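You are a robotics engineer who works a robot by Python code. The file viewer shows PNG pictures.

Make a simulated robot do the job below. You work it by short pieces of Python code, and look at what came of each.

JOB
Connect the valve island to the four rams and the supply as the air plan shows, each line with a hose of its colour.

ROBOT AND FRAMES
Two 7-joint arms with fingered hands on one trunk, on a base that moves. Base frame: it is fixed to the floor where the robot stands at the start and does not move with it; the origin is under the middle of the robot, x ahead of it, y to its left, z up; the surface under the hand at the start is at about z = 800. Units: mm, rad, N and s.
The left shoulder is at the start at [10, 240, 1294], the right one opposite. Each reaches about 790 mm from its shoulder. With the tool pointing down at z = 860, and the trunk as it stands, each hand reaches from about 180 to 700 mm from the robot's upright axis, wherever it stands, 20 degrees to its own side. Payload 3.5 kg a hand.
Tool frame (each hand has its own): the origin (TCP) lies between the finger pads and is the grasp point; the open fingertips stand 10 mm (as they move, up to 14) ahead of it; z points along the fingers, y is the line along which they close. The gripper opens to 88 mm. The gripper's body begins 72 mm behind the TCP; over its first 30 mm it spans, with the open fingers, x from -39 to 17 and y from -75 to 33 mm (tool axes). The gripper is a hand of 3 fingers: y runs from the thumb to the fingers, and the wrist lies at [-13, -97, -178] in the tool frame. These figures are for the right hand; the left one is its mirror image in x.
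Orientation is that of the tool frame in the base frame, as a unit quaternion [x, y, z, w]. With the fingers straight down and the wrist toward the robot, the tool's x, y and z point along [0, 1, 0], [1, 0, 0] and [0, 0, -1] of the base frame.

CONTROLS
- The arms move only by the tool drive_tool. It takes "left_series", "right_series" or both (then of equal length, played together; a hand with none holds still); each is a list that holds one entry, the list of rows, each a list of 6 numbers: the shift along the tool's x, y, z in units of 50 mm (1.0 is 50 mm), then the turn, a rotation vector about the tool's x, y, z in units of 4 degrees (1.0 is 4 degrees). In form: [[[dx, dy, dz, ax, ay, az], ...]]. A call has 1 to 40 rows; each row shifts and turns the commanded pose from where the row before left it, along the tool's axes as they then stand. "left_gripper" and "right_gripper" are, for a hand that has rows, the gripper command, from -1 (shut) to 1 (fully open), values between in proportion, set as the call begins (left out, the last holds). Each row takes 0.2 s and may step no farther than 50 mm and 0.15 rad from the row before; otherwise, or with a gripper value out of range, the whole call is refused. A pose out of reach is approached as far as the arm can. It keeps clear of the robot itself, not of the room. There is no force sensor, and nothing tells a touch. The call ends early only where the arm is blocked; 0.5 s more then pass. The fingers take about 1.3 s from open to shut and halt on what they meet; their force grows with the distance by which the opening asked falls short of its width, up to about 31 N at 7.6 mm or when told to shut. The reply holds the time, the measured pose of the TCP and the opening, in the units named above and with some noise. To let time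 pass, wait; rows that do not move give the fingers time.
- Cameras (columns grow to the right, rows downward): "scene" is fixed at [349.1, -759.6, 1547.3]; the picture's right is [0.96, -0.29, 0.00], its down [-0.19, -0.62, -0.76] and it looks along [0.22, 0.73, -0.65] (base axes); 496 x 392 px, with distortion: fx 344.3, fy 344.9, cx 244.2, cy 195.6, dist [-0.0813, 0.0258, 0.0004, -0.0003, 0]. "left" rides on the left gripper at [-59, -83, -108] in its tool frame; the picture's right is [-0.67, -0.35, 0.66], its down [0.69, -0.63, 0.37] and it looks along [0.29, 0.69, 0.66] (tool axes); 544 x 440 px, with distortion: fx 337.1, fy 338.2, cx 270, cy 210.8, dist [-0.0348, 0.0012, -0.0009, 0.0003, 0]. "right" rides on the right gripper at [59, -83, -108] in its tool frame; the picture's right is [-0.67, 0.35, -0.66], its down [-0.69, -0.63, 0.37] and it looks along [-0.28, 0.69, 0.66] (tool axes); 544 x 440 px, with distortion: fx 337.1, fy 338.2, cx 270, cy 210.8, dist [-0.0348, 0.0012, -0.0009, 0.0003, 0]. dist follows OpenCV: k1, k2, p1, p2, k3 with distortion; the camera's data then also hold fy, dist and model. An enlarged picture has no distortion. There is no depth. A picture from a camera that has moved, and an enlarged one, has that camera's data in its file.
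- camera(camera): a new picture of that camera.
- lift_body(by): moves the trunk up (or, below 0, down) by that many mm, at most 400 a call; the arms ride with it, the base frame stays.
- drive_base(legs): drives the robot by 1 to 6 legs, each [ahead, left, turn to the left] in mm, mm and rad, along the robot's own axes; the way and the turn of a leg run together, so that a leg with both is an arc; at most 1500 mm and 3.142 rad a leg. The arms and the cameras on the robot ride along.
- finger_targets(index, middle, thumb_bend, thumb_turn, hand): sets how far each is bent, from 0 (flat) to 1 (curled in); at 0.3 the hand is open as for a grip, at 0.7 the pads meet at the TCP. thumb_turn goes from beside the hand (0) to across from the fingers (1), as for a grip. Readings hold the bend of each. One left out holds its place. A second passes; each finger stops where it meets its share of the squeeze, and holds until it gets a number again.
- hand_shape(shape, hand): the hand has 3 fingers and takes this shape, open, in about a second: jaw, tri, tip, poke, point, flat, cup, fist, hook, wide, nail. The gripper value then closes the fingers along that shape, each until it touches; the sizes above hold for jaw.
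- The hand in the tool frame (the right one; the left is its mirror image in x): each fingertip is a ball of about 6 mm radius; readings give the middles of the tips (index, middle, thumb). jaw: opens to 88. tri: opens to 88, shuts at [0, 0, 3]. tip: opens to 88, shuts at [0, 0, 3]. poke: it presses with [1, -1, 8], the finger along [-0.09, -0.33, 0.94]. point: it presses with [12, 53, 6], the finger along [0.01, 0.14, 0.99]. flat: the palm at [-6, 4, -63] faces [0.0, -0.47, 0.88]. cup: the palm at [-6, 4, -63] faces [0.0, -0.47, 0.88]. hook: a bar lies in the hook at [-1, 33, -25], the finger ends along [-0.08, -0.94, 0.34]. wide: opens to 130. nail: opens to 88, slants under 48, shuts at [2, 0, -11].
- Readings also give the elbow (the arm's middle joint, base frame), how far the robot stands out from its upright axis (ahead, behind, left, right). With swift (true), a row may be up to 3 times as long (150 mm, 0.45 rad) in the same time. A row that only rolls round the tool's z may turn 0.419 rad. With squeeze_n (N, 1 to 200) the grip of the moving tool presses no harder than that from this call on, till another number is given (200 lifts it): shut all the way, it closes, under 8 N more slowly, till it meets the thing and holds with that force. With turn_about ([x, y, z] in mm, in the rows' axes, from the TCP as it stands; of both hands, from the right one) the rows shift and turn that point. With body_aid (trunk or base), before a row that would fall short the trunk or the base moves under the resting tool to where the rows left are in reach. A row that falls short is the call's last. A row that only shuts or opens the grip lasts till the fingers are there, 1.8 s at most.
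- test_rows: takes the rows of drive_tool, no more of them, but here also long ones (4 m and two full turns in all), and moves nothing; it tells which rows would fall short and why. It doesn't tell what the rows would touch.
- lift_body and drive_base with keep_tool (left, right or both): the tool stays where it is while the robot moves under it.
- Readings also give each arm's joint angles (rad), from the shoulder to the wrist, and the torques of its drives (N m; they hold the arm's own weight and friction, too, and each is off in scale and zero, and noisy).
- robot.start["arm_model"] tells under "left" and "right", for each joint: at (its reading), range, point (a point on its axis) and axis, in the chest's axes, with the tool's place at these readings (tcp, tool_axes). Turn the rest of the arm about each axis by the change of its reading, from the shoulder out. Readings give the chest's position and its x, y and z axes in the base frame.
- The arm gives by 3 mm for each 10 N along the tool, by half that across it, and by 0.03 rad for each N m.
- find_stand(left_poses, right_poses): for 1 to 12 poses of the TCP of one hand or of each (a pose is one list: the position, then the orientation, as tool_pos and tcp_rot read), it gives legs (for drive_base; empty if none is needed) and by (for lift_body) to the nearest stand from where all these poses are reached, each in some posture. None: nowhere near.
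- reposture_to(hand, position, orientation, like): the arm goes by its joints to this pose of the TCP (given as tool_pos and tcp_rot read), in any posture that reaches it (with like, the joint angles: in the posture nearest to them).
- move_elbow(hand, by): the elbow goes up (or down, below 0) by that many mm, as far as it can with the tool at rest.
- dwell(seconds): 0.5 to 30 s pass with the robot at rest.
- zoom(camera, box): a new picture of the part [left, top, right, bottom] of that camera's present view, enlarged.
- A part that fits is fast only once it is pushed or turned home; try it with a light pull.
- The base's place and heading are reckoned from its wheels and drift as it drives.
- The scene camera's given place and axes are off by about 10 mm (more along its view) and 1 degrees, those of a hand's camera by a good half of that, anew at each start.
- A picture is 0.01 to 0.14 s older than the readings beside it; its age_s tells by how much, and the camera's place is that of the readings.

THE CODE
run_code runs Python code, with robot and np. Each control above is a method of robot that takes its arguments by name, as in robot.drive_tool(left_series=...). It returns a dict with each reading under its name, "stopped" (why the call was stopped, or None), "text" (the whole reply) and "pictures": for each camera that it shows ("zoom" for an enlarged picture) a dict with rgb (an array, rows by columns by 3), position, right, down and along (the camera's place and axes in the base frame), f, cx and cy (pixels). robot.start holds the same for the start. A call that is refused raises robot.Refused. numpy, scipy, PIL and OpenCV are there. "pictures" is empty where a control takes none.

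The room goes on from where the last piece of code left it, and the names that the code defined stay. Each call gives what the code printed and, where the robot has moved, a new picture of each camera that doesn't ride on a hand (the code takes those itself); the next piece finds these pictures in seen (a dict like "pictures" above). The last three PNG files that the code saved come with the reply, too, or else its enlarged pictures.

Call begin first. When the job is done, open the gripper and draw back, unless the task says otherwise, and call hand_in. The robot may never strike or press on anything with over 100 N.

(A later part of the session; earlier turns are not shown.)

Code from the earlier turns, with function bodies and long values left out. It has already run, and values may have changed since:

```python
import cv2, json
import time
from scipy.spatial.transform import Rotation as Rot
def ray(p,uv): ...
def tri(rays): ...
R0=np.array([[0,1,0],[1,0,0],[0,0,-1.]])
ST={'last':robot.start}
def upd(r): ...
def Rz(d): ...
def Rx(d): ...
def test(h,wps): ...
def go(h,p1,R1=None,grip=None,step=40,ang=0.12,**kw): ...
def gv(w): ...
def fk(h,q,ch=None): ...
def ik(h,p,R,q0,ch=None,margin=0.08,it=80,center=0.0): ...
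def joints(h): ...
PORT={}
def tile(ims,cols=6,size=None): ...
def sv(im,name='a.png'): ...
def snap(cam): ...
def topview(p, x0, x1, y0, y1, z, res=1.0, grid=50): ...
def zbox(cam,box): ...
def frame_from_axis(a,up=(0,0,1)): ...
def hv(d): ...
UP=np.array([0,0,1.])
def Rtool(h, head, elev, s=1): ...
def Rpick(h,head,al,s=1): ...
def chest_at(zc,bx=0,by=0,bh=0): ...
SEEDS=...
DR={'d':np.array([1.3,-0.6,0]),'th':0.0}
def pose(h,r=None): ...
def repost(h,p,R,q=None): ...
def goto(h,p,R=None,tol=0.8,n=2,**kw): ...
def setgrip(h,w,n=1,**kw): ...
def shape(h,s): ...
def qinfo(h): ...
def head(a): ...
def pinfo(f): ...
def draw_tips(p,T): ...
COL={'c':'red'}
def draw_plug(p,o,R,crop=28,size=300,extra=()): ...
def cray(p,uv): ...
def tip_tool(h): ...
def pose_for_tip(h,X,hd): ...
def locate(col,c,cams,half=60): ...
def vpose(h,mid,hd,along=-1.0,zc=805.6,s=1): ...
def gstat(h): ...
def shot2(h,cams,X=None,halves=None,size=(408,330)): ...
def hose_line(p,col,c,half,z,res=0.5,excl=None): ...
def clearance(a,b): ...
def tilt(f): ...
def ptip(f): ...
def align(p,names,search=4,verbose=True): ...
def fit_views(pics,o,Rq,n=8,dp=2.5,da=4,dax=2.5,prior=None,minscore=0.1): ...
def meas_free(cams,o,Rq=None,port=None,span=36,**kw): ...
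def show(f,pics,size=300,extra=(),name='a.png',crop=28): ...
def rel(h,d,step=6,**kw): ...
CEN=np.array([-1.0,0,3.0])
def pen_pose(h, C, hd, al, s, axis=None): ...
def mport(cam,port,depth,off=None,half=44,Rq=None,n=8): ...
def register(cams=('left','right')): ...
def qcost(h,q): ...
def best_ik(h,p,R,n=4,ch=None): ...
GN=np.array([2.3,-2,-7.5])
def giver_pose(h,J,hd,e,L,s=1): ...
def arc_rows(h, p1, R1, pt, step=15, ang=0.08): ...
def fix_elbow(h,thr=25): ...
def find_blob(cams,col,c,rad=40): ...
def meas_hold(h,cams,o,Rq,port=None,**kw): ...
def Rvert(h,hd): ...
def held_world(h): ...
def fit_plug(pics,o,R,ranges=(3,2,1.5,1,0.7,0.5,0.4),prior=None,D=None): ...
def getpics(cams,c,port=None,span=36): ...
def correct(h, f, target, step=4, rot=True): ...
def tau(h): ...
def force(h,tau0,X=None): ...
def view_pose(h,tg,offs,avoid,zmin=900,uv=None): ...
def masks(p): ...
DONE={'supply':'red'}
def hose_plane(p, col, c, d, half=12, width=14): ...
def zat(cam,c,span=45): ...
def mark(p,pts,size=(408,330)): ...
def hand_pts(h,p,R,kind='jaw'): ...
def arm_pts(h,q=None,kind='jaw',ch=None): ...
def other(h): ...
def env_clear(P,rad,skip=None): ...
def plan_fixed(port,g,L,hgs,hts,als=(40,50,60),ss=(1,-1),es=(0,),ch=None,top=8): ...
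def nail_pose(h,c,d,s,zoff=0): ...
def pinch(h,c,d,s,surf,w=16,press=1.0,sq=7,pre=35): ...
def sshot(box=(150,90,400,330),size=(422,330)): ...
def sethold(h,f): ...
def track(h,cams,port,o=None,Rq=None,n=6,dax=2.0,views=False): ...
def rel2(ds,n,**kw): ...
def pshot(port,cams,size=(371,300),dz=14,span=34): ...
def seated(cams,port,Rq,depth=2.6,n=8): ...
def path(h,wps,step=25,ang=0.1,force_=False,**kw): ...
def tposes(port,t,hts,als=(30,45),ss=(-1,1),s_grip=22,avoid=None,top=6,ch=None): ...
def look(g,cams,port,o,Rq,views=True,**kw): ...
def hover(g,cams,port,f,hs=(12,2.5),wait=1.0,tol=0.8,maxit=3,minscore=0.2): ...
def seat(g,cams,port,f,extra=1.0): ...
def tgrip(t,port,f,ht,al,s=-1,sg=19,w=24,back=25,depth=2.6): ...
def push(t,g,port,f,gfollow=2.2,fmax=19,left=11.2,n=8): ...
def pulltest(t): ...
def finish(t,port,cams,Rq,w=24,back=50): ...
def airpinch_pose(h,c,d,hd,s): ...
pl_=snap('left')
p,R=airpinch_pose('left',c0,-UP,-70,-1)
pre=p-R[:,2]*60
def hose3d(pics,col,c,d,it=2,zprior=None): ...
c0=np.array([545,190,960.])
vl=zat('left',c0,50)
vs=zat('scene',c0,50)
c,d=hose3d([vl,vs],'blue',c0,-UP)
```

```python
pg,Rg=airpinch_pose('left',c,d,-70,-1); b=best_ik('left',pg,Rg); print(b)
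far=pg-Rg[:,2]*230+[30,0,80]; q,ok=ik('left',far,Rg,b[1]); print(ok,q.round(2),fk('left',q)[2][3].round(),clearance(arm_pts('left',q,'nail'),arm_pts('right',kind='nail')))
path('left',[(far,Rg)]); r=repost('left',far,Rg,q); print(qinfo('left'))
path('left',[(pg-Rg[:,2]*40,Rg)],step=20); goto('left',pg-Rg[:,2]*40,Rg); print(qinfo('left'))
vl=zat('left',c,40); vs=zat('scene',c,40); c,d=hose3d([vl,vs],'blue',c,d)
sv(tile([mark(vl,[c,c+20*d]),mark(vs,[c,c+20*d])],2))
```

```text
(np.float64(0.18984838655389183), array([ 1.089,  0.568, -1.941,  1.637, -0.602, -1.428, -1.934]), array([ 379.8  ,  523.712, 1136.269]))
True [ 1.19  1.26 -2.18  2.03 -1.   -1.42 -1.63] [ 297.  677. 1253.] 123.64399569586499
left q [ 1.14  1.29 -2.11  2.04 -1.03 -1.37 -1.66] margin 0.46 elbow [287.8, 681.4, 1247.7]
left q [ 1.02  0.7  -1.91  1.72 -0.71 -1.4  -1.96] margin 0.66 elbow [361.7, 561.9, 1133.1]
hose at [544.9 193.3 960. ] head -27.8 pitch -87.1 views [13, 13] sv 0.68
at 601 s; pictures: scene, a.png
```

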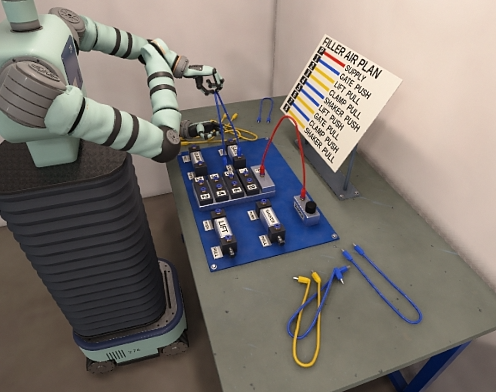

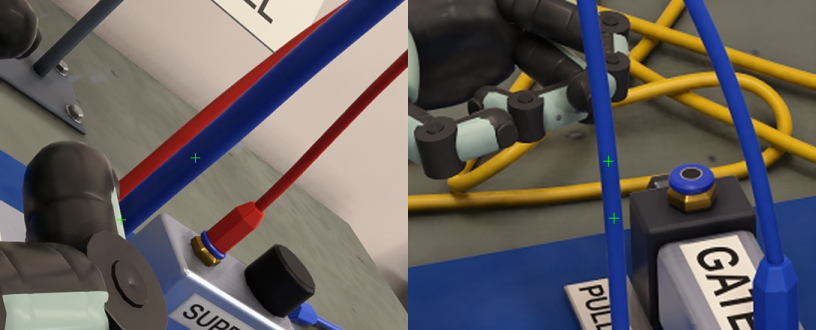

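```python
pg,Rg=airpinch_pose('left',c,d,-70,-1)
goto('left',pg,Rg,step=8,tol=0.6); ims=[]; shot2('left',['left','scene'],halves=[80,22])
setgrip('left',0,n=2,squeeze_n=7); print(gstat('left')); shot2('left',['left','scene'],halves=[80,22]); sv(tile(ims,4))
```

```text
w 0.0 tips [[-7.2, 4.2, -9.1], [8.2, -2.9, -42.0], [-4.6, -9.4, -11.3]] gap -1.9
at 605 s; pictures: scene, a.png
```

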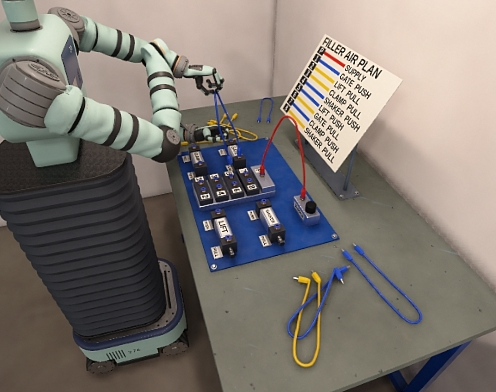

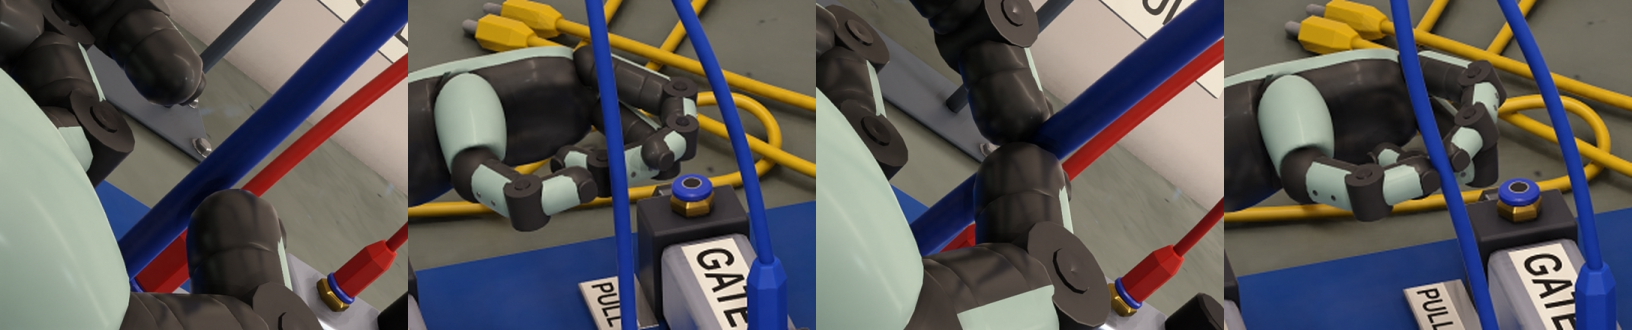

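```python
ims=[]
rel2({'right':[0,0,-6],'left':-Rg[:,2]*14+[0,0,10]},5); print(gstat('left')); shot2('left',['left','scene'],halves=[80,22])
p,R=pose('left'); c2,d2=hose3d([zat('left',p,40),zat('scene',p,40)],'blue',p+R@np.array([-18,0,-7.]),-UP); print(R.T@(c2-p),R.T@d2)
sv(tile(ims,4))
```

```text
w 0.0 tips [[-8.1, 2.7, -9.1], [7.0, -2.4, -49.1], [-4.6, -9.4, -11.3]] gap -2.4
hose at [536.9 201.8 984.9] head 52.0 pitch -73.1 views [11, 13] sv 0.65
[-18.106  -5.923  -4.135] [ 0.959  0.214 -0.185]
at 607 s; pictures: scene, a.png
```

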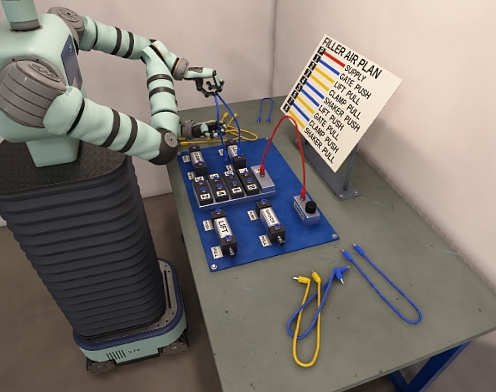

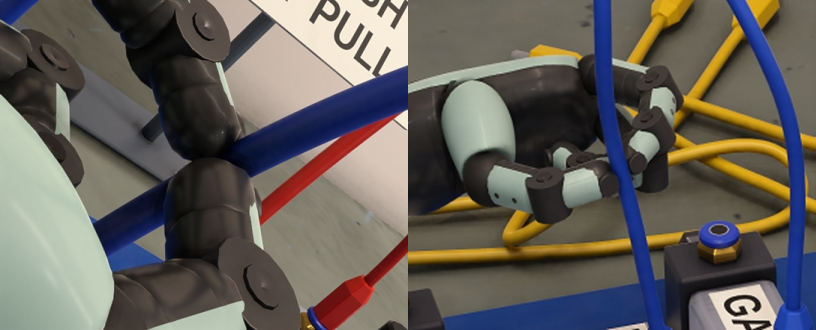

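```python
port='p1'; ims=[]
setgrip('right',26,n=3); p,R=pose('right'); r=go('right',p-R[:,2]*30+[0,0,15],step=8); print(gstat('left')); sshot()
shape('right','jaw')
pt,Rt=pen_pose('right',PORT[port]+[0,0,31],90,40,-1); pre=pt-hv(90)*80+[0,0,25]; print(best_ik('right',pre,Rt))
p,R=pose('right'); r=path('right',[(p+[0,-150,10],Rz(20)@R),(pre+[0,-40,100],Rt),(pre,Rt)],grip=gv(24)); fix_elbow('right'); print(qinfo('right'))
p,R=pose('left'); Rg=Rtool('left',-90,15,1); pg=PORT[port]+[0,0,44+72+35]-Rg@(GN*[-1,1,1])
print(clearance(arm_pts('left',ik('left',pg,Rg,joints('left'))[0],'nail'),arm_pts('right')))
r=path('left',[(p+[0,0,45],R),(pg,Rg)],step=12,ang=0.06); upd(robot.dwell(seconds=1)); print(qinfo('left'),gstat('left')); sshot()
ims.append(cv2.resize(snap('right')['rgb'],(408,330))); ims.append(cv2.resize(snap('left')['rgb'],(408,330))); sv(tile(ims,4))
```

```text
w 0.0 tips [[-8.1, 2.7, -9.1], [7.0, -2.4, -49.1], [-4.6, -9.4, -11.3]] gap -2.4
(np.float64(0.3795144865458335), array([-0.096,  0.565, -0.264,  2.164,  1.018, -1.087,  0.989]), array([  99.814, -206.714, 1001.634]))
right q [-0.08  0.59 -0.28  2.16  1.02 -1.07  1.01] margin 0.35 elbow [101.0, -213.9, 1005.9]
97.80928684019133
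left q [ 1.38  0.61 -2.01  2.05 -0.39 -1.18 -2.38] margin 0.46 elbow [411.7, 510.8, 1220.1] w 0.0 tips [[-5.1, 4.0, -9.7], [7.0, -2.4, -49.1], [-2.7, -9.1, -11.3]] gap -2.1
at 622 s; pictures: scene, a.png
```

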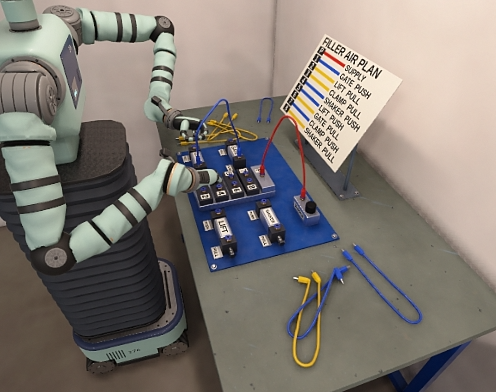

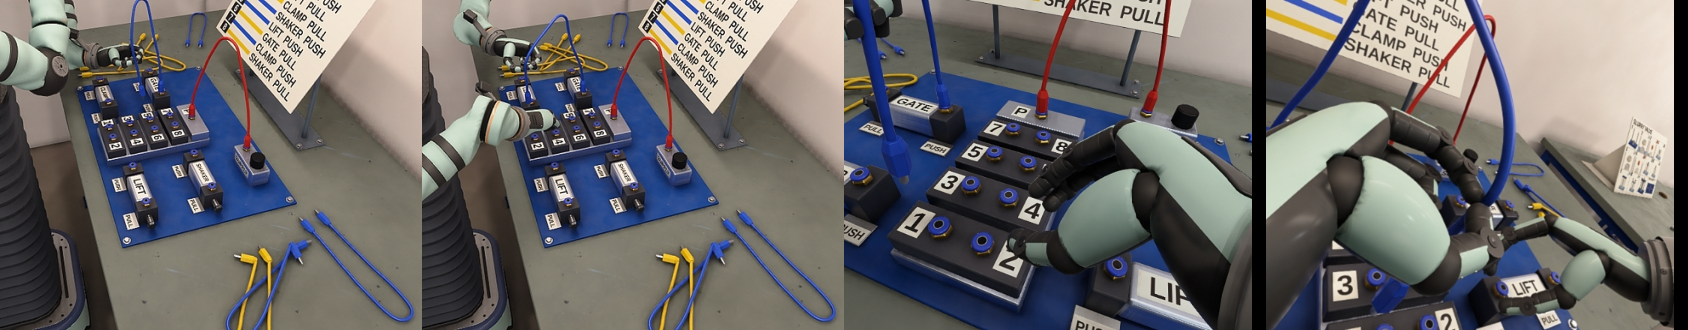

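```python
def plug_from_clicks(rays,up=11): 
    c,e=tri(rays); print(c.round(1),np.round(e,1)); return c-[0,0,up]
zr=snap('right'); zl=snap('left')
o=plug_from_clicks([ray(zr,((895-844)*544/408,155*440/330)),ray(zl,((1390-1266)*544/408,292*440/330))])
cams=['right','left','scene']
f,pics=meas_free(cams,o,port=port,dp=3); show(f,pics,crop=40)
```

```text
[453.9 140.5 929. ] [0.4 0.4]
right aligned [ 0.  -0.1 -0. ]; 
 shoulder [454.3 140.8 914.5] tilt [0.4 7.4] score [0.39 0.36 0.43] shift 0.5 tip-port [ 2.  21.6 39.9]
at 622 s; pictures: a.png
```

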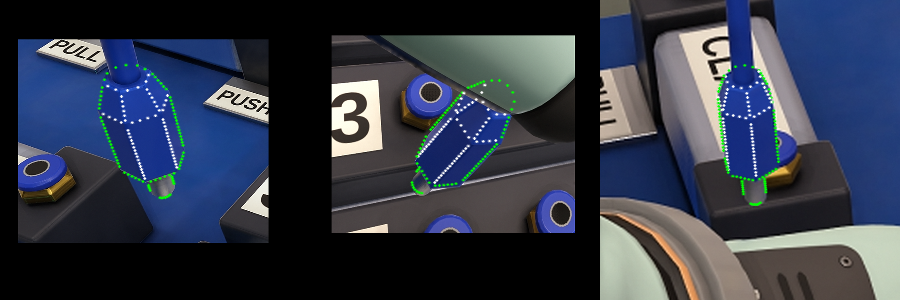

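```python
def upright(g,cams,port,f,gain=1.7,h_=None):
    p,R=pose(g); rv=Rot.align_vectors([-UP],[f[1][:,2]])[0].as_rotvec(); dR=Rot.from_rotvec(rv*gain).as_matrix(); d1=Rot.from_rotvec(rv).as_matrix(); tp=ptip(f)
    tg=tp.copy() if h_ is None else PORT[port]+[0,0,h_]
    pn=p+R@(GN*[1 if g=='right' else -1,1,1]); pn2=tg+Rot.from_rotvec(rv*(gain+1)/2).as_matrix()@(pn-tp)
    path(g,[(pn2+dR@(p-pn),dR@R)],step=6,ang=0.04); upd(robot.dwell(seconds=1))
    return look(g,cams,port,tg+[0,0,13.8],d1@f[1],dp=3)
f,pics=upright('left',cams,port,f,h_=25); print(qinfo('left'))
f,pics,ok=hover('left',cams,port,f,hs=(10,2.5)); ims=[draw_plug(p,f[0],f[1],extra=[PORT[port]]) for p in pics]
if ok and np.abs(tilt(f)).max()<4: f,pics=seat('left',cams,port,f); ims+=[draw_plug(p,f[0],f[1],extra=[PORT[port]]) for p in pics]
sv(tile(ims,3))
```

```text
right aligned [ 0.  -0.1 -0. ]; tip-port [ 1.8 -1.  25. ] tilt [ 0.7 -1.2] score [0.43 0.4  0.26] shift 0.2
left q [ 1.21  0.57 -1.97  1.91 -0.68 -1.21 -2.14] margin 0.60 elbow [396.9, 515.3, 1168.7]
right aligned [ 0.1 -0.1 -0. ]; left aligned [-0.4 -0.4  0. ]; tip-port [0.4 0.6 9.6] tilt [ 0.8 -0.9] score [0.4  0.4  0.12] shift 0.1
tip-port [0.6 0.6 1.8] tilt [ 1.2 -1.2] score [0.38 0.45 0.06] shift 0.9
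tip-port [ 0.4 -0.1  2.9] tilt [ 1.2 -1.2] score [0.39 0.42 0.07] shift 0.9
tip-port [-0.3 -0.3 -1.7] tilt [ 2.4 -1.1] score [0.41 0.42 0.02] shift 0.2
at 632 s; pictures: scene, a.png
```

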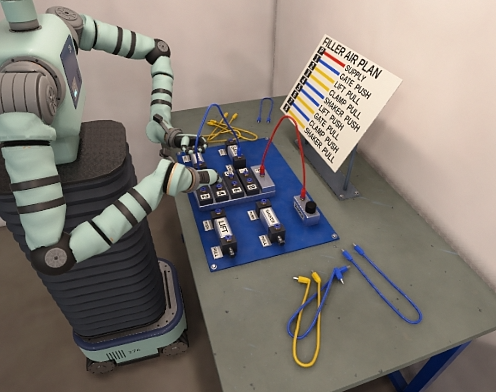

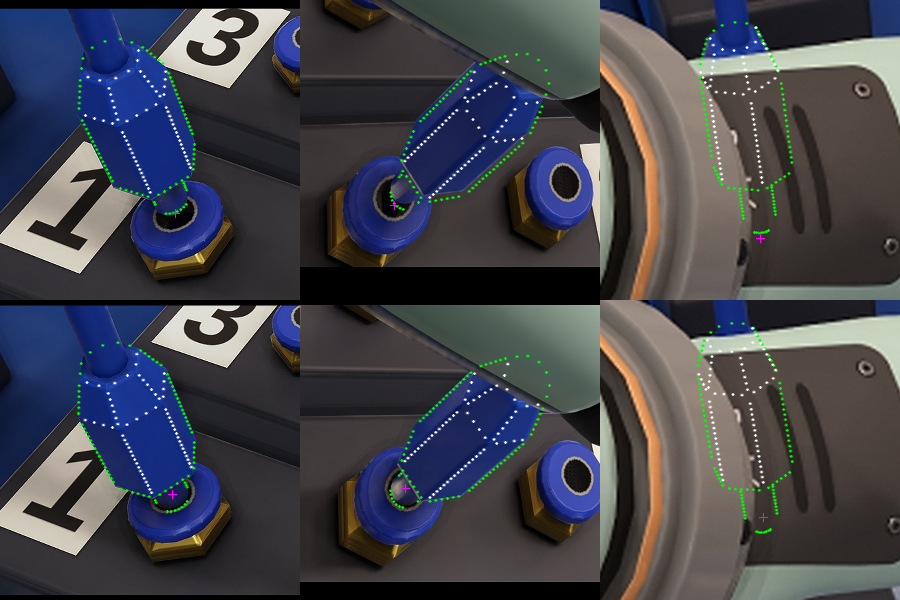

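```python
rel('left',[0,0,-1.2])
print(tposes(port,'right',(80,90,100,110),als=(40,50),ss=(-1,),s_grip=27,avoid=arm_pts('left',kind='nail')))
tgrip('right',port,f,95,45,sg=20)
f,pics=seated(['left','right'],port,f[1]); show(f,pics)
```

```text
[(80, 40, -1, 0.36, 31, 27), (80, 50, -1, 0.44, 30, 34), (90, 40, -1, 0.34, 29, 30), (90, 50, -1, 0.38, 27, 37), (100, 40, -1, 0.3, 27, 27), (100, 50, -1, 0.3, 26, 36), (110, 40, -1, 0.24, 27, 23), (110, 50, -1, 0.23, 25, 34)]
tips [[17.0, 4.8, 2.7], [17.8, -5.4, -6.7], [-19.5, -2.6, 0.3]]
w 8.1 tips [[4.9, 10.7, 3.4], [-9.6, 9.4, 3.4], [0.1, -10.2, 1.9]] gap 8.2
tip-port [ 0.5 -0.3 -4.8] tilt [-0.  -5.9] score [0.33 0.18]
at 639 s; pictures: scene, a.png
```

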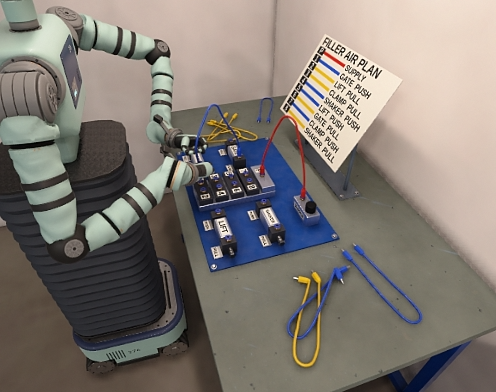

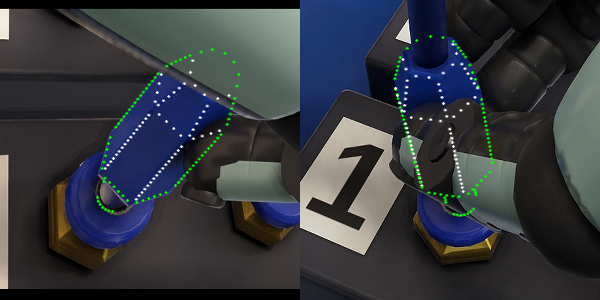

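```python
ims=[]
push('right','left',port,f); pshot(port,['left'],span=26)
Fp=pulltest('right'); pshot(port,['left'],span=26)
f,pics=finish('right',port,['left','right'],f[1]); pshot(port,['left','right'],span=26); sv(tile(ims,4))
```

```text
-3.2 mm 1.4 N; -4.9 mm 6.9 N; -8.3 mm 8.2 N; -12.0 mm 9.2 N; -15.4 mm 10.7 N; -18.7 mm 12.6 N; -21.2 mm 15.8 N; w 10.5 tips [[4.1, 10.3, 3.0], [-8.3, 6.8, 1.9], [0.7, -9.1, 1.4]] gap 5.6
pull -9.4 N, moved 4.7
tip-port [ -0.4  -0.1 -13.6] tilt [ 0.9 -1.6] score [0.34 0.36]
at 653 s; pictures: scene, a.png
```

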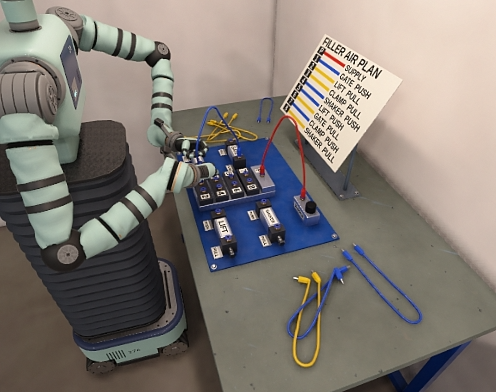

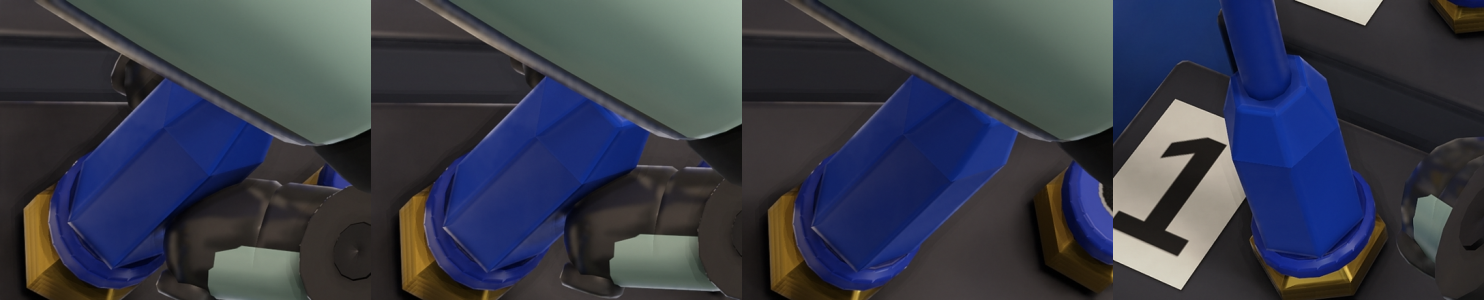

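```python
DONE['p1']='blue'; ims=[]
setgrip('left',26,n=3); p,R=pose('left'); path('left',[(p-R[:,2]*70,R)],step=12); p,R=pose('left')
path('left',[(p+[0,120,50],R)]); 
p,R=pose('right'); path('right',[(p+[0,-100,80],R),((480,-200,1050),Rpick('right',130,90))]); fix_elbow('right')
sshot()
Rv=Rz(-35)@R0@Rx(15); pv=np.array([560,600,1000.]); b=best_ik('left',pv,Rv); print(b)
print(test('left',[((480,480,1050),Rz(-20)@R0),(pv,Rv)]).split('\n')[0], qinfo('left'))
sv(tile(ims,4))
```

```text
(np.float64(0.08027532797082128), array([ 0.493,  0.903, -0.048,  1.513,  1.729, -1.929,  0.177]), array([ 253.76 ,  650.474, 1113.004]))
left hand would fall short: row 5, 6 (row 5: joint 7 at its end (1 is at the shoulder); short by 7.0 mm and 0.017 rad; another posture of the arm reaches the last pose; with body_aid the robot looks for a place from which the rows are in reach) left q [ 1.25  1.09 -2.21  2.05 -1.18 -1.21 -1.73] margin 0.36 elbow [337.1, 638.5, 1240.1]
at 662 s; pictures: scene, a.png
```

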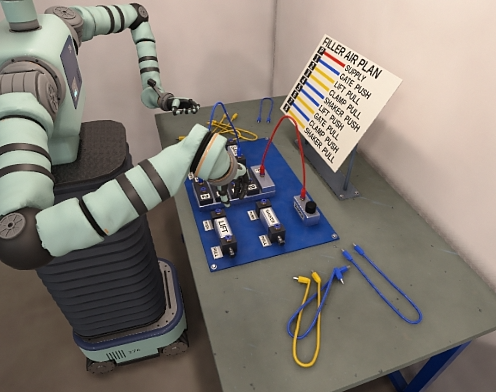

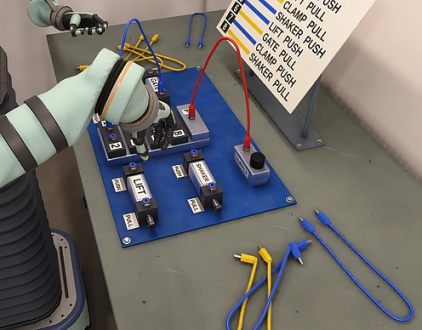

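```python
p,R=pose('left'); path('left',[((470,500,1090),R)])
Rv=Rz(-50)@R0; pv=np.array([480,480,1090.]); r=repost('left',pv,Rv); print(qinfo('left'))
path('right',[((440,-200,1000),Rz(50)@R0@Rx(-25))]); print(qinfo('right'))
vl=snap('left'); vr=snap('right'); vs=zbox('scene',[170,70,330,220])
sv(tile([vl['rgb'],vr['rgb'],vs['rgb']],3))
```

```text
left q [ 0.34  1.1   0.01  2.11  1.99 -1.71  0.32] margin 0.40 elbow [207.6, 692.0, 1139.6]
right q [-0.24  0.85  0.41  1.87  2.22 -1.38 -0.66] margin 0.64 elbow [62.0, -285.7, 1073.2]
at 670 s; pictures: scene, a.png
```

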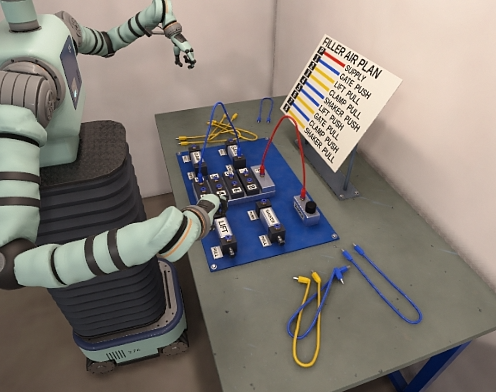

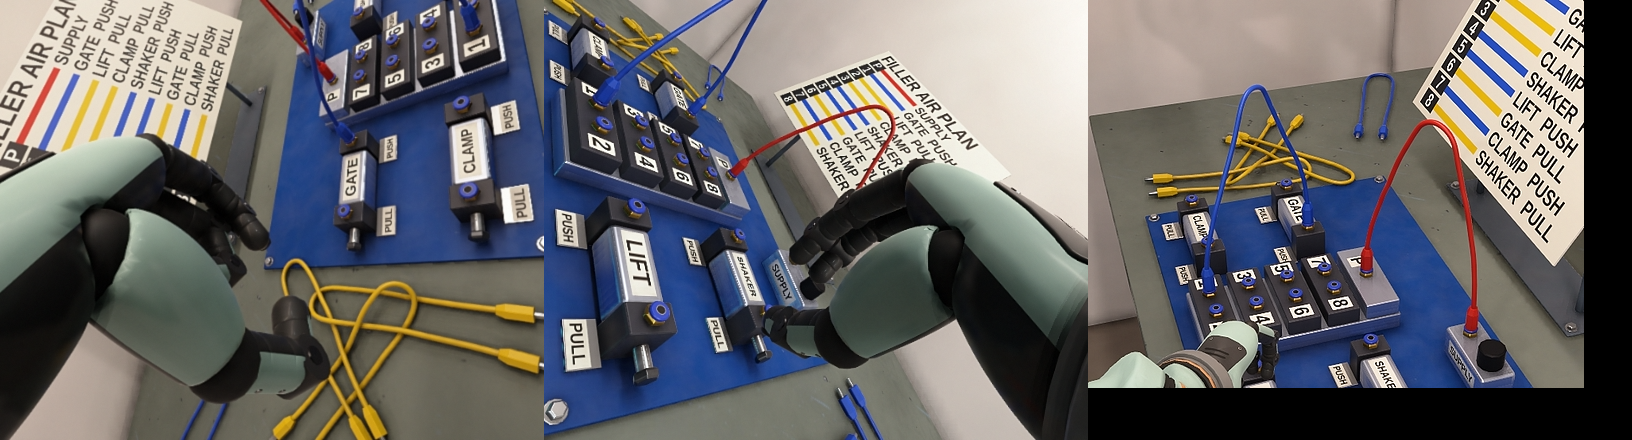

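```python
ARCH=[('P','supply'),('p1','gate_push')]
def arch_pts(ar=None):
    out=[]
    for a,b in (ARCH if ar is None else ar):
        A=PORT[a]+[0,0,30];B=PORT[b]+[0,0,30]; c=np.linalg.norm((A-B)[:2]); H=np.sqrt(232**2-(c/2)**2); u=(1-np.cos(np.linspace(0,np.pi,25)))/2; u=0.5*u+0.5*np.linspace(0,1,25)
        out.append(A+(B-A)*u[:,None]+UP*(H*(1-np.abs(2*u-1)**2.0))[:,None])
    return np.vstack(out)
def arch_pen(A,ar=None):
    Q=arch_pts(ar); d=np.linalg.norm(A[0][:,None]-Q[None],axis=2)-A[1][:,None]-3; return float(np.maximum(0,10-d.min(0)).sum()/3),float(d.min())
def ik_fast(h,p,R,ch=None):
    best=None
    for q0 in (SEEDS[0],np.array([1.1,0.6,-1.9,1.7,-0.5,-1.4,-2.0]),np.array([0.9,0.5,-0.6,1.6,1.2,-2.0,1.8])):
        q,ok=ik(h,p,R,q0,ch,it=35)
        if ok and q[5]<0:
            c=qcost(h,q)+0.3*(q[1]-0.7)**2
            if best is None or c<best[0]: best=(c,q)
            if c<0.35: break
    return best
def gpose(h,J,hd,phi,psi,s,L):
    d=hv(hd)*np.cos(np.radians(phi))-UP*np.sin(np.radians(phi)); z0=-hv(hd)*np.sin(np.radians(phi))-UP*np.cos(np.radians(phi))
    z=Rot.from_rotvec(d*np.radians(psi)).as_matrix()@z0; sx=1 if h=='right' else -1; x=d*s*sx; R=np.array([x,np.cross(z,x),z]).T
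    return np.array(J,float)-d*L-R@(GN*[sx,1,1]),R
def plan(port,g,L,phis,hds,psis,ss,hts,als=(25,45),tss=(-1,),ch=None,top=8,ar=None):
    t=other(g); J=PORT[port]+[0,0,40]; G={};T={}
    for phi in phis:
        for hd in hds:
            for psi in (psis if phi<85 else (0,)):
                for s in ss:
                    p,R=gpose(g,J,hd,phi,psi,s,L); P_,rad=hand_pts(g,p,R,'nail'); ec=env_clear(P_-[0,0,9],rad,port)
                    if ec<5: continue
                    b=ik_fast(g,p,R,ch)
                    if b: A=arm_pts(g,b[1],'nail',ch); G[phi,hd,psi,s]=(b,A,ec,arch_pen(A,ar))
    for ht in hts:
        for al in als:
            for s in tss:
                p,R=pen_pose(t,J-[0,0,8],ht,al,s); b=ik_fast(t,p,R,ch)
                if b: A=arm_pts(t,b[1],'jaw',ch); T[ht,al,s]=(b,A,env_clear(A[0][1:]-[0,0,14],A[1][1:],port),arch_pen(A,ar))
    res=[]
    for kg,a in G.items():
        for kt,b in T.items():
            c=clearance(a[1],b[1]); cost=max(0,25-c)/8+max(0,15-a[2])/10+max(0,5-b[2])/5+a[0][0]+b[0][0]+a[3][0]/60+b[3][0]/60
            res.append((round(float(cost),2),'G',kg,'q%.2f env%d arch%d/%d'%(a[0][0],a[2],a[3][0],a[3][1]),'T',kt,'q%.2f env%d arch%d/%d'%(b[0][0],b[2],b[3][0],b[3][1]),'gap',round(c)))
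    res.sort(key=lambda a:a[0])
    for x in res[:top]: print(*x)
    return res
t=time.time()
print('p7 G left free'); plan('p7','left',80,(20,50),range(-180,180,30),(-30,0,30),(1,-1),range(20,141,30),top=5)
print('p7 G left level'); plan('p7','left',80,(90,),range(-180,180,20),(0,),(1,-1),range(20,141,30),top=3)
print('p7 G right'); plan('p7','right',80,(20,50,90),range(-180,180,30),(0,),(1,-1),range(-160,21,30),als=(10,25,45),top=5)
print('clamp_push G left'); plan('clamp_push','left',80,(20,90),range(-180,180,30),(0,),(1,-1),range(-20,121,20),tss=(-1,1),top=5)
print(time.time()-t)
```

```text
p7 G left free
0.7 G (20, -90, 30, 1) q0.29 env30 arch14/-8 T (140, 25, -1) q0.14 env21 arch1/5 gap 32
0.77 G (20, -90, 30, 1) q0.29 env30 arch14/-8 T (110, 25, -1) q0.16 env8 arch4/1 gap 26
0.83 G (20, 0, -30, -1) q0.29 env48 arch22/-16 T (140, 25, -1) q0.14 env21 arch1/5 gap 26
0.89 G (50, -120, 30, 1) q0.22 env47 arch7/0 T (140, 45, -1) q0.30 env9 arch13/-11 gap 25
0.93 G (20, -120, 30, 1) q0.23 env19 arch27/-16 T (110, 25, -1) q0.16 env8 arch4/1 gap 32
p7 G left level
0.81 G (90, 100, 0, -1) q0.26 env56 arch4/0 T (80, 45, -1) q0.31 env4 arch0/8 gap 33
0.83 G (90, 120, 0, -1) q0.21 env51 arch6/1 T (140, 45, -1) q0.30 env9 arch13/-11 gap 34
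0.83 G (90, 160, 0, 1) q0.32 env48 arch0/25 T (140, 45, -1) q0.30 env9 arch13/-11 gap 30
p7 G right
0.66 G (20, 150, 0, 1) q0.14 env25 arch10/-3 T (-70, 45, -1) q0.34 env22 arch0/7 gap 36
0.67 G (90, -90, 0, -1) q0.25 env51 arch3/3 T (-70, 45, -1) q0.34 env22 arch0/7 gap 33
0.82 G (90, -60, 0, -1) q0.29 env53 arch10/-10 T (-70, 45, -1) q0.34 env22 arch0/7 gap 38
0.88 G (90, -120, 0, -1) q0.17 env52 arch0/26 T (-100, 45, -1) q0.40 env11 arch18/-10 gap 34
0.97 G (50, -180, 0, 1) q0.34 env56 arch3/3 T (-70, 45, -1) q0.34 env22 arch0/7 gap 23
clamp_push G left
0.35 G (20, -180, 0, 1) q0.14 env56 arch0/33 T (0, 25, 1) q0.21 env31 arch0/14 gap 30
0.35 G (20, 150, 0, 1) q0.13 env56 arch0/12 T (0, 25, 1) q0.21 env31 arch0/14 gap 25
0.36 G (20, 150, 0, 1) q0.13 env56 arch0/12 T (-20, 25, 1) q0.23 env31 arch0/39 gap 35
0.37 G (20, -180, 0, 1) q0.14 env56 arch0/33 T (-20, 45, 1) q0.23 env28 arch0/63 gap 32
0.37 G (20, 150, 0, 1) q0.13 env56 arch0/12 T (-20, 45, 1) q0.23 env28 arch0/63 gap 53
22.378465175628662
at 670 s; pictures: none, as the robot has not moved
```

```python
COL['c']='yellow'
path('left',[((600,520,1000),Rz(-30)@R0@Rx(20))]); v1=zat('left',(600,470,806),190); sv(topview(v1,400,780,360,660,806,0.45,grid=25),'a.png')
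for by in (380,440,480):
    for zc in (1130,1200):
        ch=chest_at(zc,88,by); out=[]
        for s in (1,-1):
            p,R=nail_pose('right',(728,400,805),hv(50),s); b=ik_fast('right',p,R,ch)
            out.append(b and (round(float(b[0]),2),np.round(arch_pen(arm_pts('right',b[1],'nail',ch))).tolist(),fk('right',b[1],ch)[2][3].round().tolist()))
        print(by,zc,out)
```

```text
380 1130 [(1.08, [0.0, 97.0], [416.0, 293.0, 1049.0]), None]
380 1200 [None, None]
440 1130 [(0.35, [0.0, 65.0], [430.0, 260.0, 998.0]), None]
440 1200 [None, None]
480 1130 [(0.33, [0.0, 99.0], [410.0, 285.0, 960.0]), None]
480 1200 [None, None]
at 671 s; pictures: scene, a.png
```

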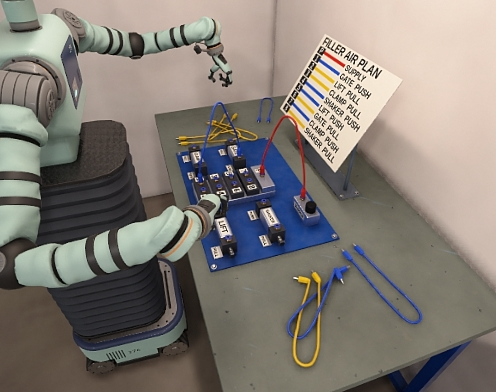

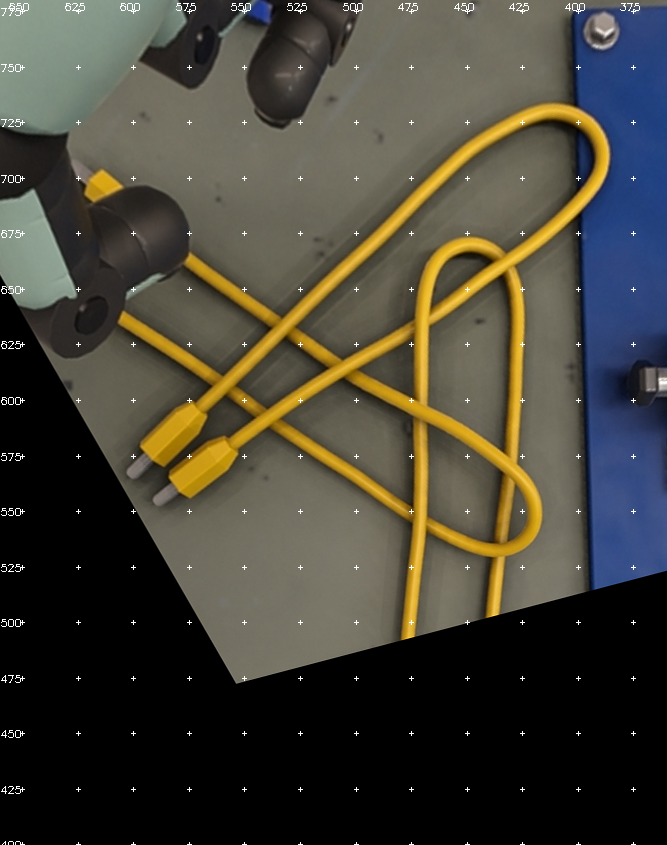

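```python
SIGN=np.array([[818+t*0.42,y,938+t*0.91] for y in np.linspace(-50,382,12) for t in np.linspace(0,330,9)])
def simpath(h,wps,kind=None,ch=None,q=None,skip=None,verbose=True):
    kind=kind or ('nail' if ST['last'][h+'_shape']=='nail' else 'jaw'); p,R=pose(h) if q is None else fk(h,q,ch)[:2]; q=joints(h) if q is None else q; O=arm_pts(other(h)); out=[]
    for p1,R1 in wps:
        p1=np.array(p1,float); rv=Rot.from_matrix(R.T@R1).as_rotvec(); n=int(max(2,np.linalg.norm(p1-p)/25,np.linalg.norm(rv)/0.12)); m=[1e9]*5
        for i in range(1,n+1):
            q,ok=ik(h,p+(p1-p)*i/n,R@Rot.from_rotvec(rv*i/n).as_matrix(),q,ch,margin=0.02); A=arm_pts(h,q,kind,ch)
            v=[env_clear(A[0][1:],A[1][1:],skip),arch_pen(A)[1],clearance(A,O),(np.linalg.norm(A[0][:,None]-SIGN[None],axis=2)-A[1][:,None]).min(),abs(q[5])*100 if ok else -1]; m=np.minimum(m,v)
        out.append(np.round(m).astype(int).tolist()); p,R=p1,R1
    if verbose: print(h,'[env,arch,arm,sign,|q6|]',out,'q',q.round(2),'elbow',fk(h,q,ch)[2][3].round())
    return out
p,R=pose('right'); wp=[((470,-180,1120),R),((520,-20,1200),Rz(-20)@R0@Rx(-20))]; simpath('right',wp); path('right',wp); fix_elbow('right'); print(qinfo('right'))
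path('left',[((560,470,1130),Rz(-50)@R0)]); fix_elbow('left'); print(qinfo('left'),ST['last']['stands out'])
A=arm_pts('right',kind='nail'); print([round(arch_pen((A[0]+[0,dy,0],A[1]))[1]) for dy in range(0,281,40)])
```

```text
right [env,arch,arm,sign,|q6|] [[179, 278, 516, 383, 133], [201, 189, 405, 357, -1]] q [ 1.12  1.03 -0.69  2.42  1.93 -2.84  2.77] elbow [ 352. -251. 1240.]
right q [ 1.16  1.07 -0.73  2.44  1.88 -2.74  2.71] margin 0.08 elbow [349.4, -254.2, 1249.0]
left q [ 0.69  1.03 -0.17  1.83  2.01 -1.81  0.33] margin 0.69 elbow [285.8, 662.9, 1167.3] [513.0, 254.0, 551.0, 514.0]
[194, 164, 136, 113, 99, 99, 108, 128]
at 678 s; pictures: scene
```

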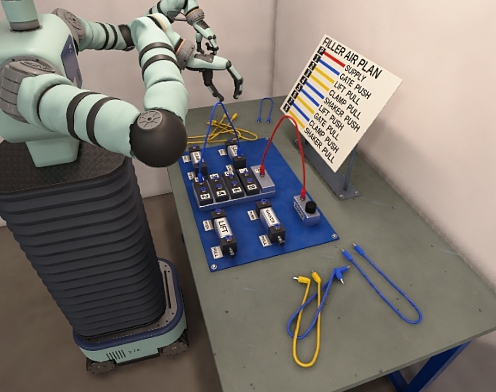

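```python
r=upd(robot.drive_base(legs=[[0,260,0]])); print(r['stopped'],r['robot x, y, heading'])
Rp=Rpick('right',50,90); wp=[((640,400,1160),Rz(-30)@R0@Rx(-25)),((660,420,1040),Rp)]; simpath('right',wp); path('right',wp); fix_elbow('right'); print(qinfo('right'))
r=upd(robot.lift_body(by=-130,keep_tool='both')); print(r['stopped'],r['chest position'],qinfo('right'),qinfo('left'),arch_pen(arm_pts('right',kind='nail')))
register()
```

```text
None [85.8, 438.0, 0.01]
right [env,arch,arm,sign,|q6|] [[277, 93, 149, 237, 272], [199, 85, 137, 161, 226]] q [ 1.32  0.22 -0.98  1.15  1.33 -2.26  2.47] elbow [ 420.  234. 1192.]
right q [ 1.46  0.32 -1.26  1.18  1.52 -2.09  2.52] margin 0.48 elbow [431.1, 219.7, 1237.0]
None [108.7, 440.0, 1132.5] right q [ 1.82  0.5  -1.21  1.39  2.   -2.44  2.79] margin 0.21 elbow [467.4, 203.8, 1189.4] left q [ 1.08  1.29 -0.18  1.83  2.39 -1.96  0.56] margin 0.47 elbow [322.9, 934.3, 1131.8] (0.0, 43.1579296392741)
left 1 [-0.8 -4.2]; right 6 [-0.8 -5.1]; drift {'d': array([-0.566,  6.35 ,  0.   ]), 'th': np.float64(0.005002353057101526)} rms 0.29
at 687 s; pictures: scene, 1572_zoom.png, 1573_zoom.png, 1574_zoom.png
```

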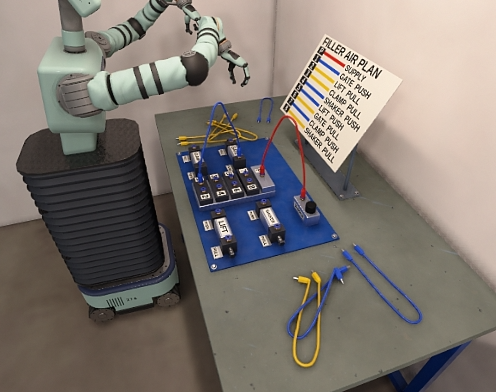

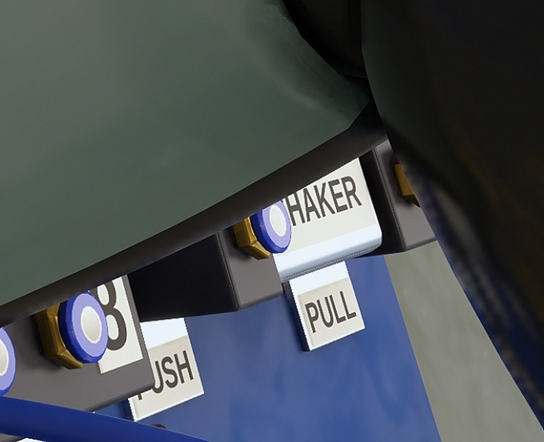

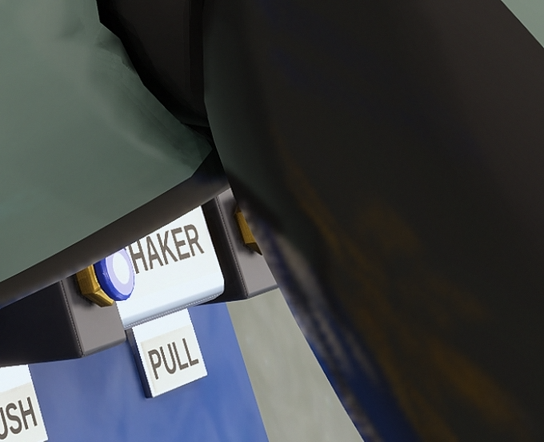

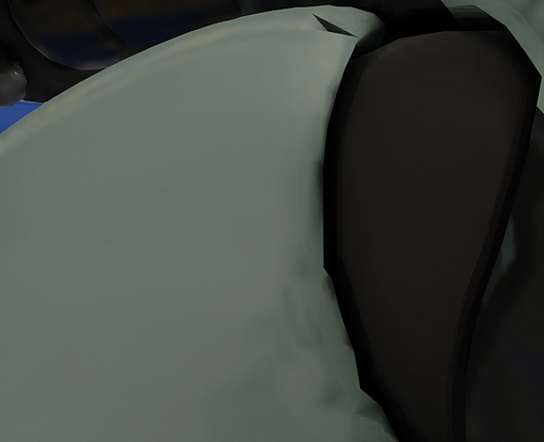

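```python
c0=np.array([724,396,808.]); pg,Rp=nail_pose('right',c0,hv(50),1)
shape('right','nail'); wp=[(pg+[-25,10,110],Rp),(pg+[-15,-18,55],Rp)]; simpath('right',wp); path('right',wp,grip=gv(16)); print(qinfo('right'),arch_pen(arm_pts('right',kind='nail')))
v=[zat(cam,c0,45) for cam in ('right','scene','left')]
def hose3d(pics,col,c,d,it=2,zprior=None,half=12):
    c=np.array(c,float); d=np.array(d,float)/np.linalg.norm(d); c0=c.copy(); F=frame_from_axis(d,(0.01,0.013,1))
    for i in range(it):
        pl=[x for x in (hose_plane(p,col,c,d,half=half) for p in pics) if x]
        N=np.array([x[0] for x in pl]); b=np.array([x[1] for x in pl])
        A=[N,d[None],0.02*np.eye(3)]; bb=[b,[d@c],0.02*c0]
        if zprior is not None: A.append(UP[None]*0.2); bb.append([0.2*zprior])
        c=np.linalg.lstsq(np.vstack(A),np.concatenate(bb),rcond=None)[0]
        dn=np.linalg.svd(np.vstack([N,0.1*F[:,0],0.1*F[:,1]]))[2][-1]; d=dn*np.sign(dn@d)
    print('hose at',c.round(1),'head %.1f pitch %.1f'%(head(d),np.degrees(np.arcsin(d[2]))),'views',[x[2] for x in pl],'sv %.2f'%(np.linalg.svd(N)[1][1] if len(pl)>1 else 0))
    return c,d
c,d=hose3d(v,'yellow',c0,hv(50),half=5)
sv(tile([mark(p,[c,c+10*d]) for p in v],3))
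```

```text
right [env,arch,arm,sign,|q6|] [[104, -3, 156, 81, 216], [55, -12, 214, 78, 199]] q [ 1.43  0.42 -1.21  1.21  1.34 -1.99  2.43] elbow [ 463.  193. 1063.]
right q [ 1.45  0.45 -1.25  1.25  1.38 -1.98  2.45] margin 0.55 elbow [461.4, 185.7, 1071.5] (33.210017181545744, -15.699806146296375)
hose at [722.8 396.9 808. ] head 43.7 pitch -3.5 views [13, 13, 13] sv 0.97
at 691 s; pictures: scene, a.png
```

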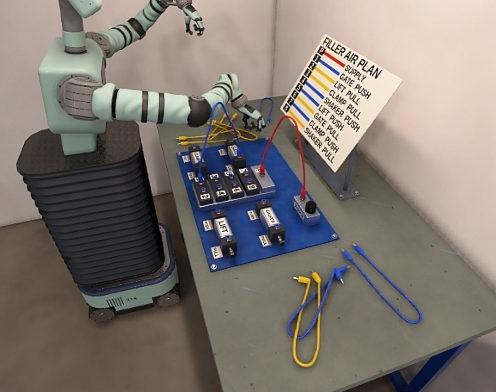

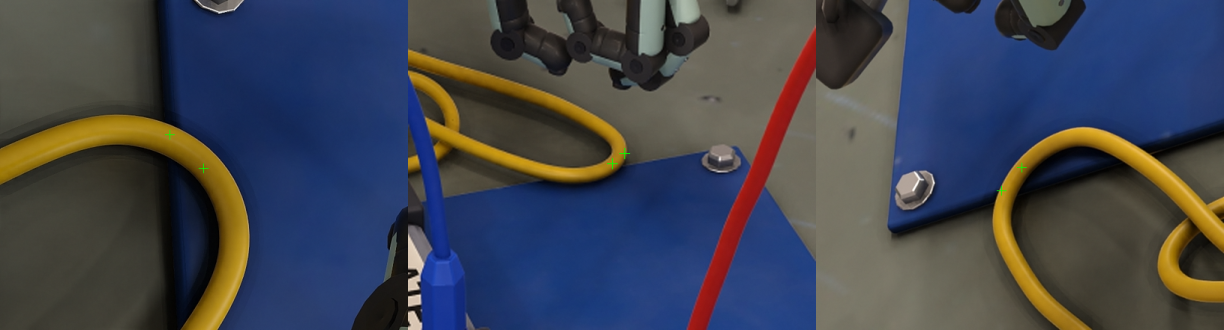

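```python
r=upd(robot.move_elbow(hand='right',by=-65)); print(qinfo('right'),arch_pen(arm_pts('right',kind='nail')),env_clear(*[a[10:] for a in arm_pts('right',kind='nail')]))
pinch('right',c+[0.3,-0.3,0],hv(45),1,805,press=0.3)
ims=[]; shot2('right',['right'],halves=[80]); rel('right',[0,0,16],step=5); print(gstat('right')); shot2('right',['right'],halves=[80])
print(qinfo('right'),arch_pen(arm_pts('right',kind='nail'))); sv(tile(ims,3))
```

```text
right q [ 1.24  0.32 -0.85  1.24  1.12 -2.21  2.33] margin 0.66 elbow [442.7, 201.4, 1006.8] (0.38850879496510043, 8.834473615104699) 74.24254074117928
tips [[734.1, 386.5, 812.3], [713.5, 406.5, 813.5]]
w 0.0 tips [[5.7, 5.2, -10.0], [-7.4, -3.4, -42.5], [3.0, -10.0, -10.9]] gap -1.1
w 0.0 tips [[2.9, 4.6, -9.8], [-7.3, -2.0, -50.1], [2.4, -9.3, -11.2]] gap -1.4
right q [ 1.29  0.19 -0.9   0.95  0.99 -2.01  2.31] margin 0.59 elbow [441.1, 239.6, 1011.4] (0.0, 47.582571984594296)
at 699 s; pictures: scene, a.png
```

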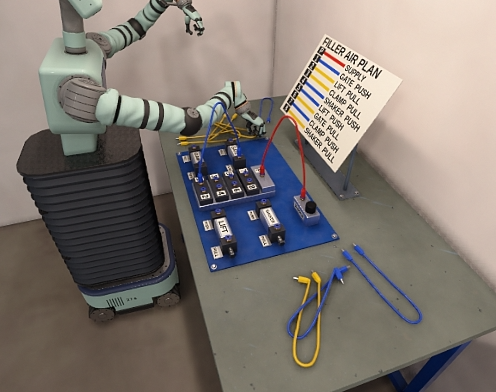

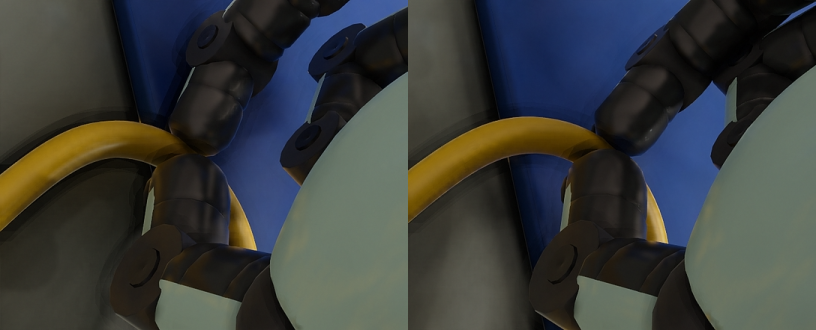

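```python
ims=[]; p,R=pose('right')
path('left',[((520,800,1130),Rz(-50)@R0)]); print(ST['last']['stands out'])
wp=[((700,425,890),R@Rx(-20)),((655,470,990),Rz(15)@R@Rx(-40))]; simpath('right',wp)
for w in wp: path('right',[w],step=10,ang=0.05); print(gstat('right')); sshot((160,60,290,170))
r=upd(robot.lift_body(by=140)); print(r['stopped'],pose('right')[0],gstat('right')); upd(robot.dwell(seconds=1)); sshot((160,60,290,170))
ims.append(cv2.resize(snap('left')['rgb'],(408,330))); sv(tile(ims,4))
```

```text
[671.0, 255.0, 594.0, 301.0]
right [env,arch,arm,sign,|q6|] [[42, 56, 222, 80, 217], [88, 78, 181, 112, 258]] q [ 1.31  0.09 -1.    1.49  0.83 -2.79  2.62] elbow [ 435.  277. 1003.]
w 0.0 tips [[2.6, 4.8, -8.6], [-7.3, -2.0, -50.1], [2.4, -9.3, -11.2]] gap -1.3
w 0.0 tips [[2.6, 4.8, -8.6], [-7.3, -2.0, -50.1], [2.4, -9.3, -11.2]] gap -1.3
None [ 654.603  469.459 1129.6  ] w 0.0 tips [[2.6, 4.8, -8.6], [-7.3, -2.0, -50.1], [2.4, -9.3, -11.2]] gap -1.3
at 710 s; pictures: scene, a.png
```

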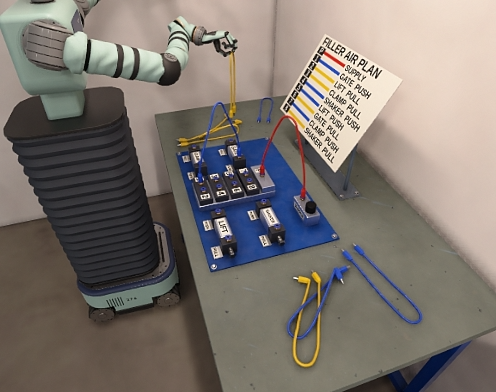

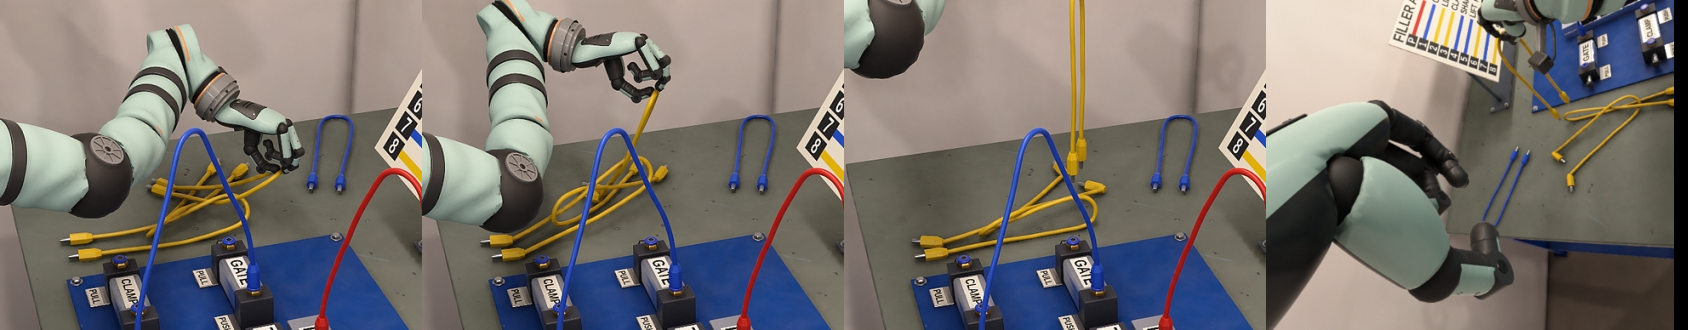

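```python
import inspect
ps=[snap(c) for c in ('scene','left','right')]
sv(tile([p['rgb'] for p in ps],cols=3,size=(544,440)),'a.png')
print(pose('right'),pose('left')); print(qinfo('right'),qinfo('left')); print(GN,CEN,DR)
print([k for k in ST['last'].keys()])
```

```text
(array([ 656.003,  468.659, 1128.9  ]), array([[ 0.499,  0.663,  0.558],
       [ 0.866, -0.381, -0.322],
       [-0.001,  0.644, -0.765]])) (array([ 518.974,  800.447, 1269.1  ]), array([[ 0.769,  0.64 , -0.004],
       [ 0.64 , -0.769, -0.001],
       [-0.004, -0.001, -1.   ]]))
right q [ 1.23  0.07 -1.03  1.33  0.65 -2.47  2.43] margin 0.40 elbow [398.6, 271.5, 1167.8] left q [ 0.95  1.53 -0.38  1.7   2.51 -1.73  0.15] margin 0.35 elbow [222.5, 958.2, 1319.3]
[ 2.3 -2.  -7.5] [-1.  0.  3.] {'d': array([-0.566,  6.35 ,  0.   ]), 'th': np.float64(0.005002353057101526)}
['stopped', 'text', 'clock', 'left_tool_pos', 'left_tcp_rot', 'left_grip_width', 'left_shape', 'left_bend', 'left_fingertips', 'left_joint angles', 'left_joint torques', 'left_elbow', 'right_tool_pos', 'right_tcp_rot', 'right_grip_width', 'right_shape', 'right_bend', 'right_fingertips', 'right_joint angles', 'right_joint torques', 'right_elbow', 'trunk travel left (down, up)', 'robot x, y, heading', 'stands out', 'chest position', 'chest axes', 'pictures']
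at 710 s; pictures: a.png
```

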